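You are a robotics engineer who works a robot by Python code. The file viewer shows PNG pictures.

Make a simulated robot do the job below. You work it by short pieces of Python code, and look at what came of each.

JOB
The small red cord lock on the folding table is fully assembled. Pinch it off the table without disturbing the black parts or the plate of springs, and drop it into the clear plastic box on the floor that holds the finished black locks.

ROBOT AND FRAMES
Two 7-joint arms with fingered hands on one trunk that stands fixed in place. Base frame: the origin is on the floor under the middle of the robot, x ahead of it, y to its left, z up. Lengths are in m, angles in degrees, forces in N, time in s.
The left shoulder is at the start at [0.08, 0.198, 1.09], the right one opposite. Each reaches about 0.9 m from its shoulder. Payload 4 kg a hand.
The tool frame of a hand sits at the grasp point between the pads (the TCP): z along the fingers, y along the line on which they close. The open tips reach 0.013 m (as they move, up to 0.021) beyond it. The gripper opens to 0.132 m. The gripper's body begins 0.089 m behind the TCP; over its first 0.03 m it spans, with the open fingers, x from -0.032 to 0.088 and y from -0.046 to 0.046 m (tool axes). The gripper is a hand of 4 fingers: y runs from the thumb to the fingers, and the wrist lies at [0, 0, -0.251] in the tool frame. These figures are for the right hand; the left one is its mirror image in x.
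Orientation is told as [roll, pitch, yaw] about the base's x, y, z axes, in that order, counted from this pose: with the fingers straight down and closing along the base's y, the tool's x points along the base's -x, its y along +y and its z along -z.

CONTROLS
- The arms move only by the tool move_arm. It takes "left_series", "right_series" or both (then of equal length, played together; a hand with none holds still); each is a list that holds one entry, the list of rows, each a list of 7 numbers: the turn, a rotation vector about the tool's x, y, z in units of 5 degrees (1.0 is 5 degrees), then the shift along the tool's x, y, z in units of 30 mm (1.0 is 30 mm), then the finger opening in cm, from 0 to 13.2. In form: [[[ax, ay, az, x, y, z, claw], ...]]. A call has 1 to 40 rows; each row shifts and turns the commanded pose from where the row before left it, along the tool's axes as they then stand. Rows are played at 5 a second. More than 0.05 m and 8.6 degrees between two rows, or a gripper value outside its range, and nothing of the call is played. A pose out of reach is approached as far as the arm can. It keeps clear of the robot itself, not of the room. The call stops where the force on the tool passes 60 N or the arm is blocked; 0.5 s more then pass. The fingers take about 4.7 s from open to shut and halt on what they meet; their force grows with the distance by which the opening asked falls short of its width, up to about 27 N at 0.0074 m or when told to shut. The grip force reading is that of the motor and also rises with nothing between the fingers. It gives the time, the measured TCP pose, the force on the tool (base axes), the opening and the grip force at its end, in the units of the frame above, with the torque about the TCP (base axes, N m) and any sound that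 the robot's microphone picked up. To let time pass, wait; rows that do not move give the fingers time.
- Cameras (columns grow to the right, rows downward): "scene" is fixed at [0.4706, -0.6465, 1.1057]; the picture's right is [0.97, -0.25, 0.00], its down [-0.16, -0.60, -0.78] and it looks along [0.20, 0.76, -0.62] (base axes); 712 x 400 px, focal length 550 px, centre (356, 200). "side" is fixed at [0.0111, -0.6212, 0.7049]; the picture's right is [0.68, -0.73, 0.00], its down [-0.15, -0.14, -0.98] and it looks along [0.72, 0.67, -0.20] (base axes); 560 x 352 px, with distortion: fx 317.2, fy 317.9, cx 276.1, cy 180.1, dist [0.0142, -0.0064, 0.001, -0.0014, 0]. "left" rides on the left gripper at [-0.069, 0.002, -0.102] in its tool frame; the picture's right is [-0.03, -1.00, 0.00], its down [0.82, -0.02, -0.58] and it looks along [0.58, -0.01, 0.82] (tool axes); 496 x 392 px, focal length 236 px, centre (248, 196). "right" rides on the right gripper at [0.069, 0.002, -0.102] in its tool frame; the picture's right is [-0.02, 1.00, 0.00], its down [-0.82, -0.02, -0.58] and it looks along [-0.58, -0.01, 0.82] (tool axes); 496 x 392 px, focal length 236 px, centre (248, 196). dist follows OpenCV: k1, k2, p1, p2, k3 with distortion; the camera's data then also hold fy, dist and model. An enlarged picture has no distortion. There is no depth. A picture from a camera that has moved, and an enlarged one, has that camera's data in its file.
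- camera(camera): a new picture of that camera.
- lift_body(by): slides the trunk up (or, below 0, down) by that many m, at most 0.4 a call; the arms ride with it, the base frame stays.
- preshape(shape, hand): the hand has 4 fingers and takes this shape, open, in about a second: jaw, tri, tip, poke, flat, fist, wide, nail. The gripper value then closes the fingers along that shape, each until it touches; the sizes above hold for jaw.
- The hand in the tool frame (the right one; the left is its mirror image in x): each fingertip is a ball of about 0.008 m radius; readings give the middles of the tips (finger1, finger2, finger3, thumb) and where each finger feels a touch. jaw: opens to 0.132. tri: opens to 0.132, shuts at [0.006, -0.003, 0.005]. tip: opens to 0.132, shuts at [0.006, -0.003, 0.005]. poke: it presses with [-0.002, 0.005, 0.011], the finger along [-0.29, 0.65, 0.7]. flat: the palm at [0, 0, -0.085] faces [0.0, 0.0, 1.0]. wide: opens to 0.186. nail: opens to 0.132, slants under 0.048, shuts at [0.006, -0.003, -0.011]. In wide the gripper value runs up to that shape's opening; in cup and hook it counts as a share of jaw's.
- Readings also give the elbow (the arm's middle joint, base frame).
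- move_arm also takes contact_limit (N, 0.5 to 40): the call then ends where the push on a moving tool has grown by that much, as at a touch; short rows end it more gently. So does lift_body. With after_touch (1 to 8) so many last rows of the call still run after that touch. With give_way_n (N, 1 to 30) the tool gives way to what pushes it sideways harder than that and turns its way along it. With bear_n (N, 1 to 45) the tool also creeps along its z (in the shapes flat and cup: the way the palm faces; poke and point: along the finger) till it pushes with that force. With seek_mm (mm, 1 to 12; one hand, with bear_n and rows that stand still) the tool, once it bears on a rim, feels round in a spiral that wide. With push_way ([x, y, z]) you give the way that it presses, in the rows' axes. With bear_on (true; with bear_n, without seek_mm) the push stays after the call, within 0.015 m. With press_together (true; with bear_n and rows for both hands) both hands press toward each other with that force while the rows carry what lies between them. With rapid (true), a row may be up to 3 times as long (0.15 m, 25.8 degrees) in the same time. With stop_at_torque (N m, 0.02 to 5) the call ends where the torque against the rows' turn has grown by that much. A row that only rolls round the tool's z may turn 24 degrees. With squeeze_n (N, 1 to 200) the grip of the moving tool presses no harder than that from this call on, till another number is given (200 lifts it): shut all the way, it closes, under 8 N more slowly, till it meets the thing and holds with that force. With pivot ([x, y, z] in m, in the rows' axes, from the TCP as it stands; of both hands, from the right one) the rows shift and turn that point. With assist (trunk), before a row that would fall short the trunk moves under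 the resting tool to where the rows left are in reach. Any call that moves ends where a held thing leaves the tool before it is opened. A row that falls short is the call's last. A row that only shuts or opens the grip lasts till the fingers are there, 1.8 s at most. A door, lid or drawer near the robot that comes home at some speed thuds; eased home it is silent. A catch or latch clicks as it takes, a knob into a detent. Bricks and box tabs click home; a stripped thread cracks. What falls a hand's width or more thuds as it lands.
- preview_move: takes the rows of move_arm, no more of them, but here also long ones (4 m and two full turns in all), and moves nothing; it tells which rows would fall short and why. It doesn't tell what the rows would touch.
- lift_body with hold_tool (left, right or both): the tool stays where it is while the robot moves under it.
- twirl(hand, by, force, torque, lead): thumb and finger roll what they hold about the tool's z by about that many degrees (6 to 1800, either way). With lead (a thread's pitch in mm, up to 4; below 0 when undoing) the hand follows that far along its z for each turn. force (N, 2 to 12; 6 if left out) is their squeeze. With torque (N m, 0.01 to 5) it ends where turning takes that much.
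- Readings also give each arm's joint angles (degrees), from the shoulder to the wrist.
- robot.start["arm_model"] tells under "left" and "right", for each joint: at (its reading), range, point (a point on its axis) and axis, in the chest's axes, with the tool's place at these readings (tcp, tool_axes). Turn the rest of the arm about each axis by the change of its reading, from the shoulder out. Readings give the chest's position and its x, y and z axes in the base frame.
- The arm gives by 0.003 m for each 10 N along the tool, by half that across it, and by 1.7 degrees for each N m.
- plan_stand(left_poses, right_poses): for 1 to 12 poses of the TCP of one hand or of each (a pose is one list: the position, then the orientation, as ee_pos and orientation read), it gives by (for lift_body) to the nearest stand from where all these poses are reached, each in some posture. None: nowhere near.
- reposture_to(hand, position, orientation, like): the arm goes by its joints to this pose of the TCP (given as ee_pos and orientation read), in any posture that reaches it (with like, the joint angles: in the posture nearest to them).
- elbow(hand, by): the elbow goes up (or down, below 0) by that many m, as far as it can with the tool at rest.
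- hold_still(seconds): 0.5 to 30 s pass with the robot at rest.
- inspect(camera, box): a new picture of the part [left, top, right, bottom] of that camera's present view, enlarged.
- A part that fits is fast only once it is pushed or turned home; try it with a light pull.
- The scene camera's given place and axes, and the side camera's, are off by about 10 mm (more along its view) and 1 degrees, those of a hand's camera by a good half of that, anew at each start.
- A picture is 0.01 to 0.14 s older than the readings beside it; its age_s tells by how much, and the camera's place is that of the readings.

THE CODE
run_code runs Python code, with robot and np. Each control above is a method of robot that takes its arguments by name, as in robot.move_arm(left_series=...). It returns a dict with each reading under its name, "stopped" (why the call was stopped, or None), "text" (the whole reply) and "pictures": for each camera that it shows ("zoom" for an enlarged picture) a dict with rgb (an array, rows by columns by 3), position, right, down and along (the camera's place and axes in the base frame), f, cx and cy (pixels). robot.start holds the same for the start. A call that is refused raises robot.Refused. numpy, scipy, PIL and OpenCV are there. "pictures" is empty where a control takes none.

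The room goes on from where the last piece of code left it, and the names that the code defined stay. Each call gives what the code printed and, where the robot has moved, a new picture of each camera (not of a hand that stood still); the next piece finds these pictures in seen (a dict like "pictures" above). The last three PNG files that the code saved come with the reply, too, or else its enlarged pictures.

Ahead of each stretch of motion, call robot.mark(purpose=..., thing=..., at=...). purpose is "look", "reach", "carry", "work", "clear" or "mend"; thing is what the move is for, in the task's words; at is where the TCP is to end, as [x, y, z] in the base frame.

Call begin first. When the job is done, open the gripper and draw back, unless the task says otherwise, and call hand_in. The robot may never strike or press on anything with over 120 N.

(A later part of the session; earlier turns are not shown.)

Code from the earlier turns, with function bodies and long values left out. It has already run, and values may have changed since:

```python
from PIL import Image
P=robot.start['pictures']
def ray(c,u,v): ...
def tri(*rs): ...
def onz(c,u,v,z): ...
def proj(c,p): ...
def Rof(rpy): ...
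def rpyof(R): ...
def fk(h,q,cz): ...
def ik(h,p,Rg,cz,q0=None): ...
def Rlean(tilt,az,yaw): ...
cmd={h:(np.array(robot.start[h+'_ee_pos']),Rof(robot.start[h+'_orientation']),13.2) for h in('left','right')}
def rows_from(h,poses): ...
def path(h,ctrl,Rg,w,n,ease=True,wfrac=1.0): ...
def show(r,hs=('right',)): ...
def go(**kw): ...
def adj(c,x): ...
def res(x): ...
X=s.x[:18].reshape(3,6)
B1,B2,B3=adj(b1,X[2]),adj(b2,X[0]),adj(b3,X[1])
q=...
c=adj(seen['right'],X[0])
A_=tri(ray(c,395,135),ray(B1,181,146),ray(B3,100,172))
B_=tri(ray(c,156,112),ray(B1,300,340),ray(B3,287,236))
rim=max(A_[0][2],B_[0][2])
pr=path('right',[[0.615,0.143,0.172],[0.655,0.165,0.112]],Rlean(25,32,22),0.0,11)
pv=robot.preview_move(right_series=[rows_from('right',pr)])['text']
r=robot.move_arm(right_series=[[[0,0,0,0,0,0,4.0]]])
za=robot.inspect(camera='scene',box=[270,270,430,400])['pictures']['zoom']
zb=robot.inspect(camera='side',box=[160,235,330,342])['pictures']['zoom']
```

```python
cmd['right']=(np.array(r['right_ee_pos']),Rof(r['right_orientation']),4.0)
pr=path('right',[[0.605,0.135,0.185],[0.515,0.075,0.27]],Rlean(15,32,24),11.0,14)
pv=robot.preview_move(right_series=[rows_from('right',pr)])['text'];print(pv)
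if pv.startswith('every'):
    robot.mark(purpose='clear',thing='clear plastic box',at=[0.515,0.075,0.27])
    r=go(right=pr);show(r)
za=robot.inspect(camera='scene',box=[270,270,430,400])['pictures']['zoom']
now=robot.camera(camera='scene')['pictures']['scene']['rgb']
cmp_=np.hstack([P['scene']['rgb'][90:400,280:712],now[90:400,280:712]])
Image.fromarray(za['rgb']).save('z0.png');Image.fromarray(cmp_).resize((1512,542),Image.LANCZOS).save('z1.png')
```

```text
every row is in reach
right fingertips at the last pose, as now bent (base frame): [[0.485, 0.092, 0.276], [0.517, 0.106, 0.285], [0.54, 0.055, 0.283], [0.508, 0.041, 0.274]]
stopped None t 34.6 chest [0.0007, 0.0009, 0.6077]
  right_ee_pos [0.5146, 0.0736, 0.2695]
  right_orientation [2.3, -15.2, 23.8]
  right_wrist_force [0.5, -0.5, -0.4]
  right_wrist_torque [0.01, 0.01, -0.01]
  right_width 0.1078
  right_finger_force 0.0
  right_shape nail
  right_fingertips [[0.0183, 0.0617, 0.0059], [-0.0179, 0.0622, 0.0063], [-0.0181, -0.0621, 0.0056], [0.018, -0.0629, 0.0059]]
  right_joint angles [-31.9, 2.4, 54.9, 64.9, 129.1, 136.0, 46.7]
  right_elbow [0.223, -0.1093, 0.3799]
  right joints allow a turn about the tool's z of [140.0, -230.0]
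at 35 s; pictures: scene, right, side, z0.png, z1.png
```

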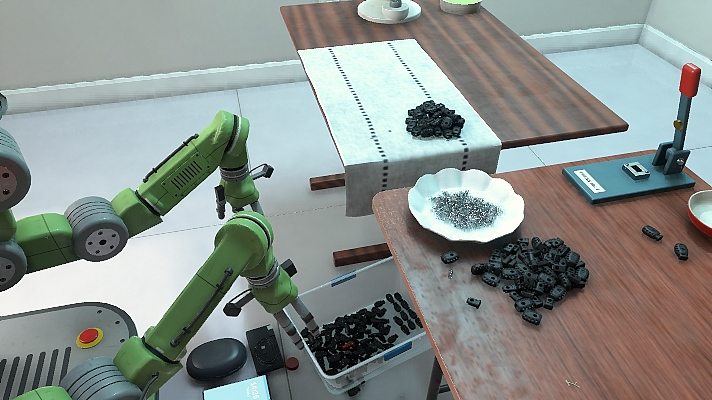

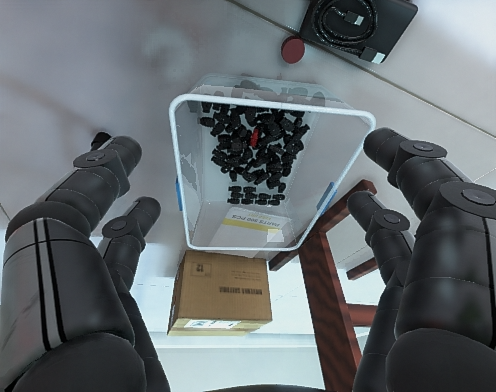

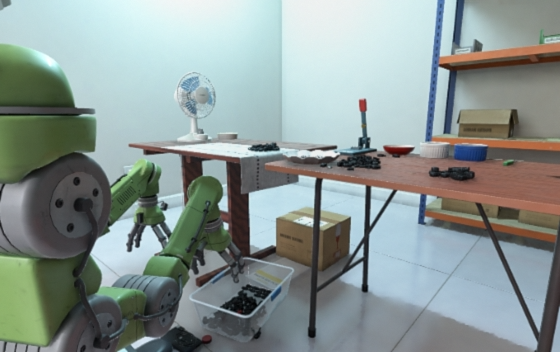

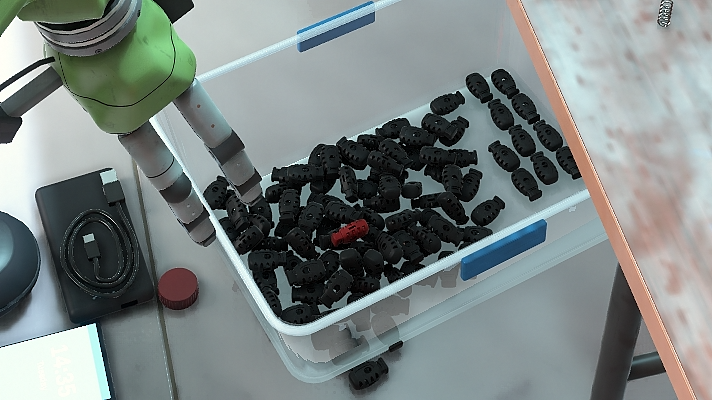

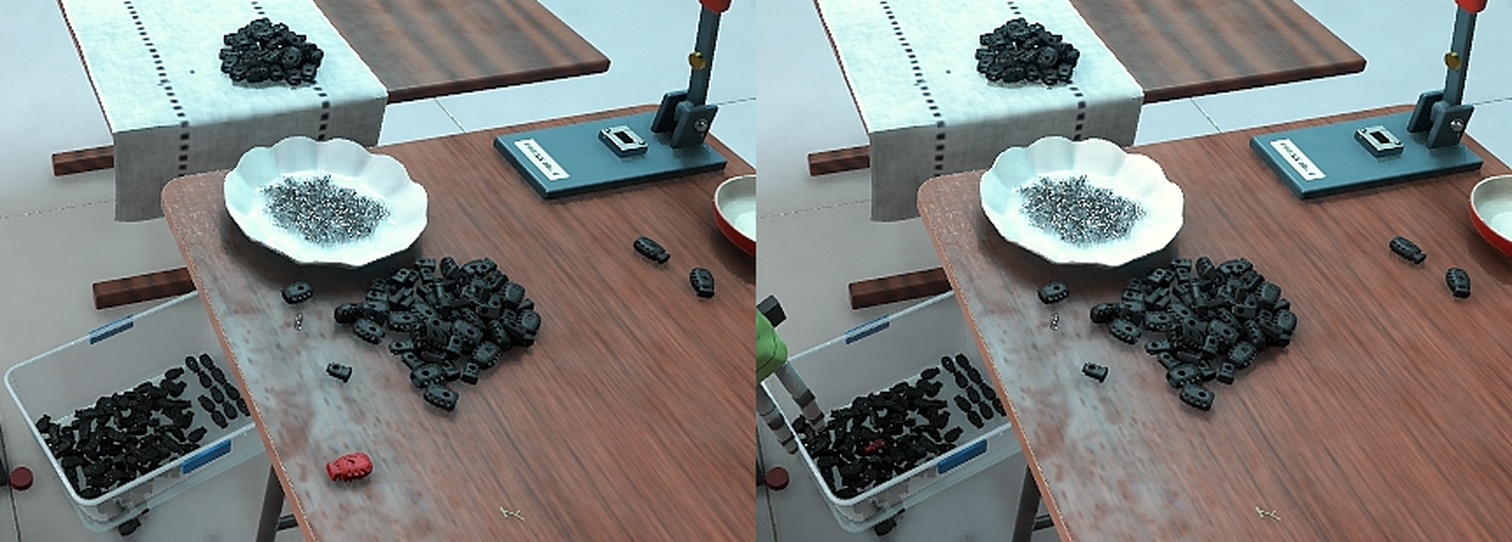

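Request:
hand_in()

```text
Handed in.
```

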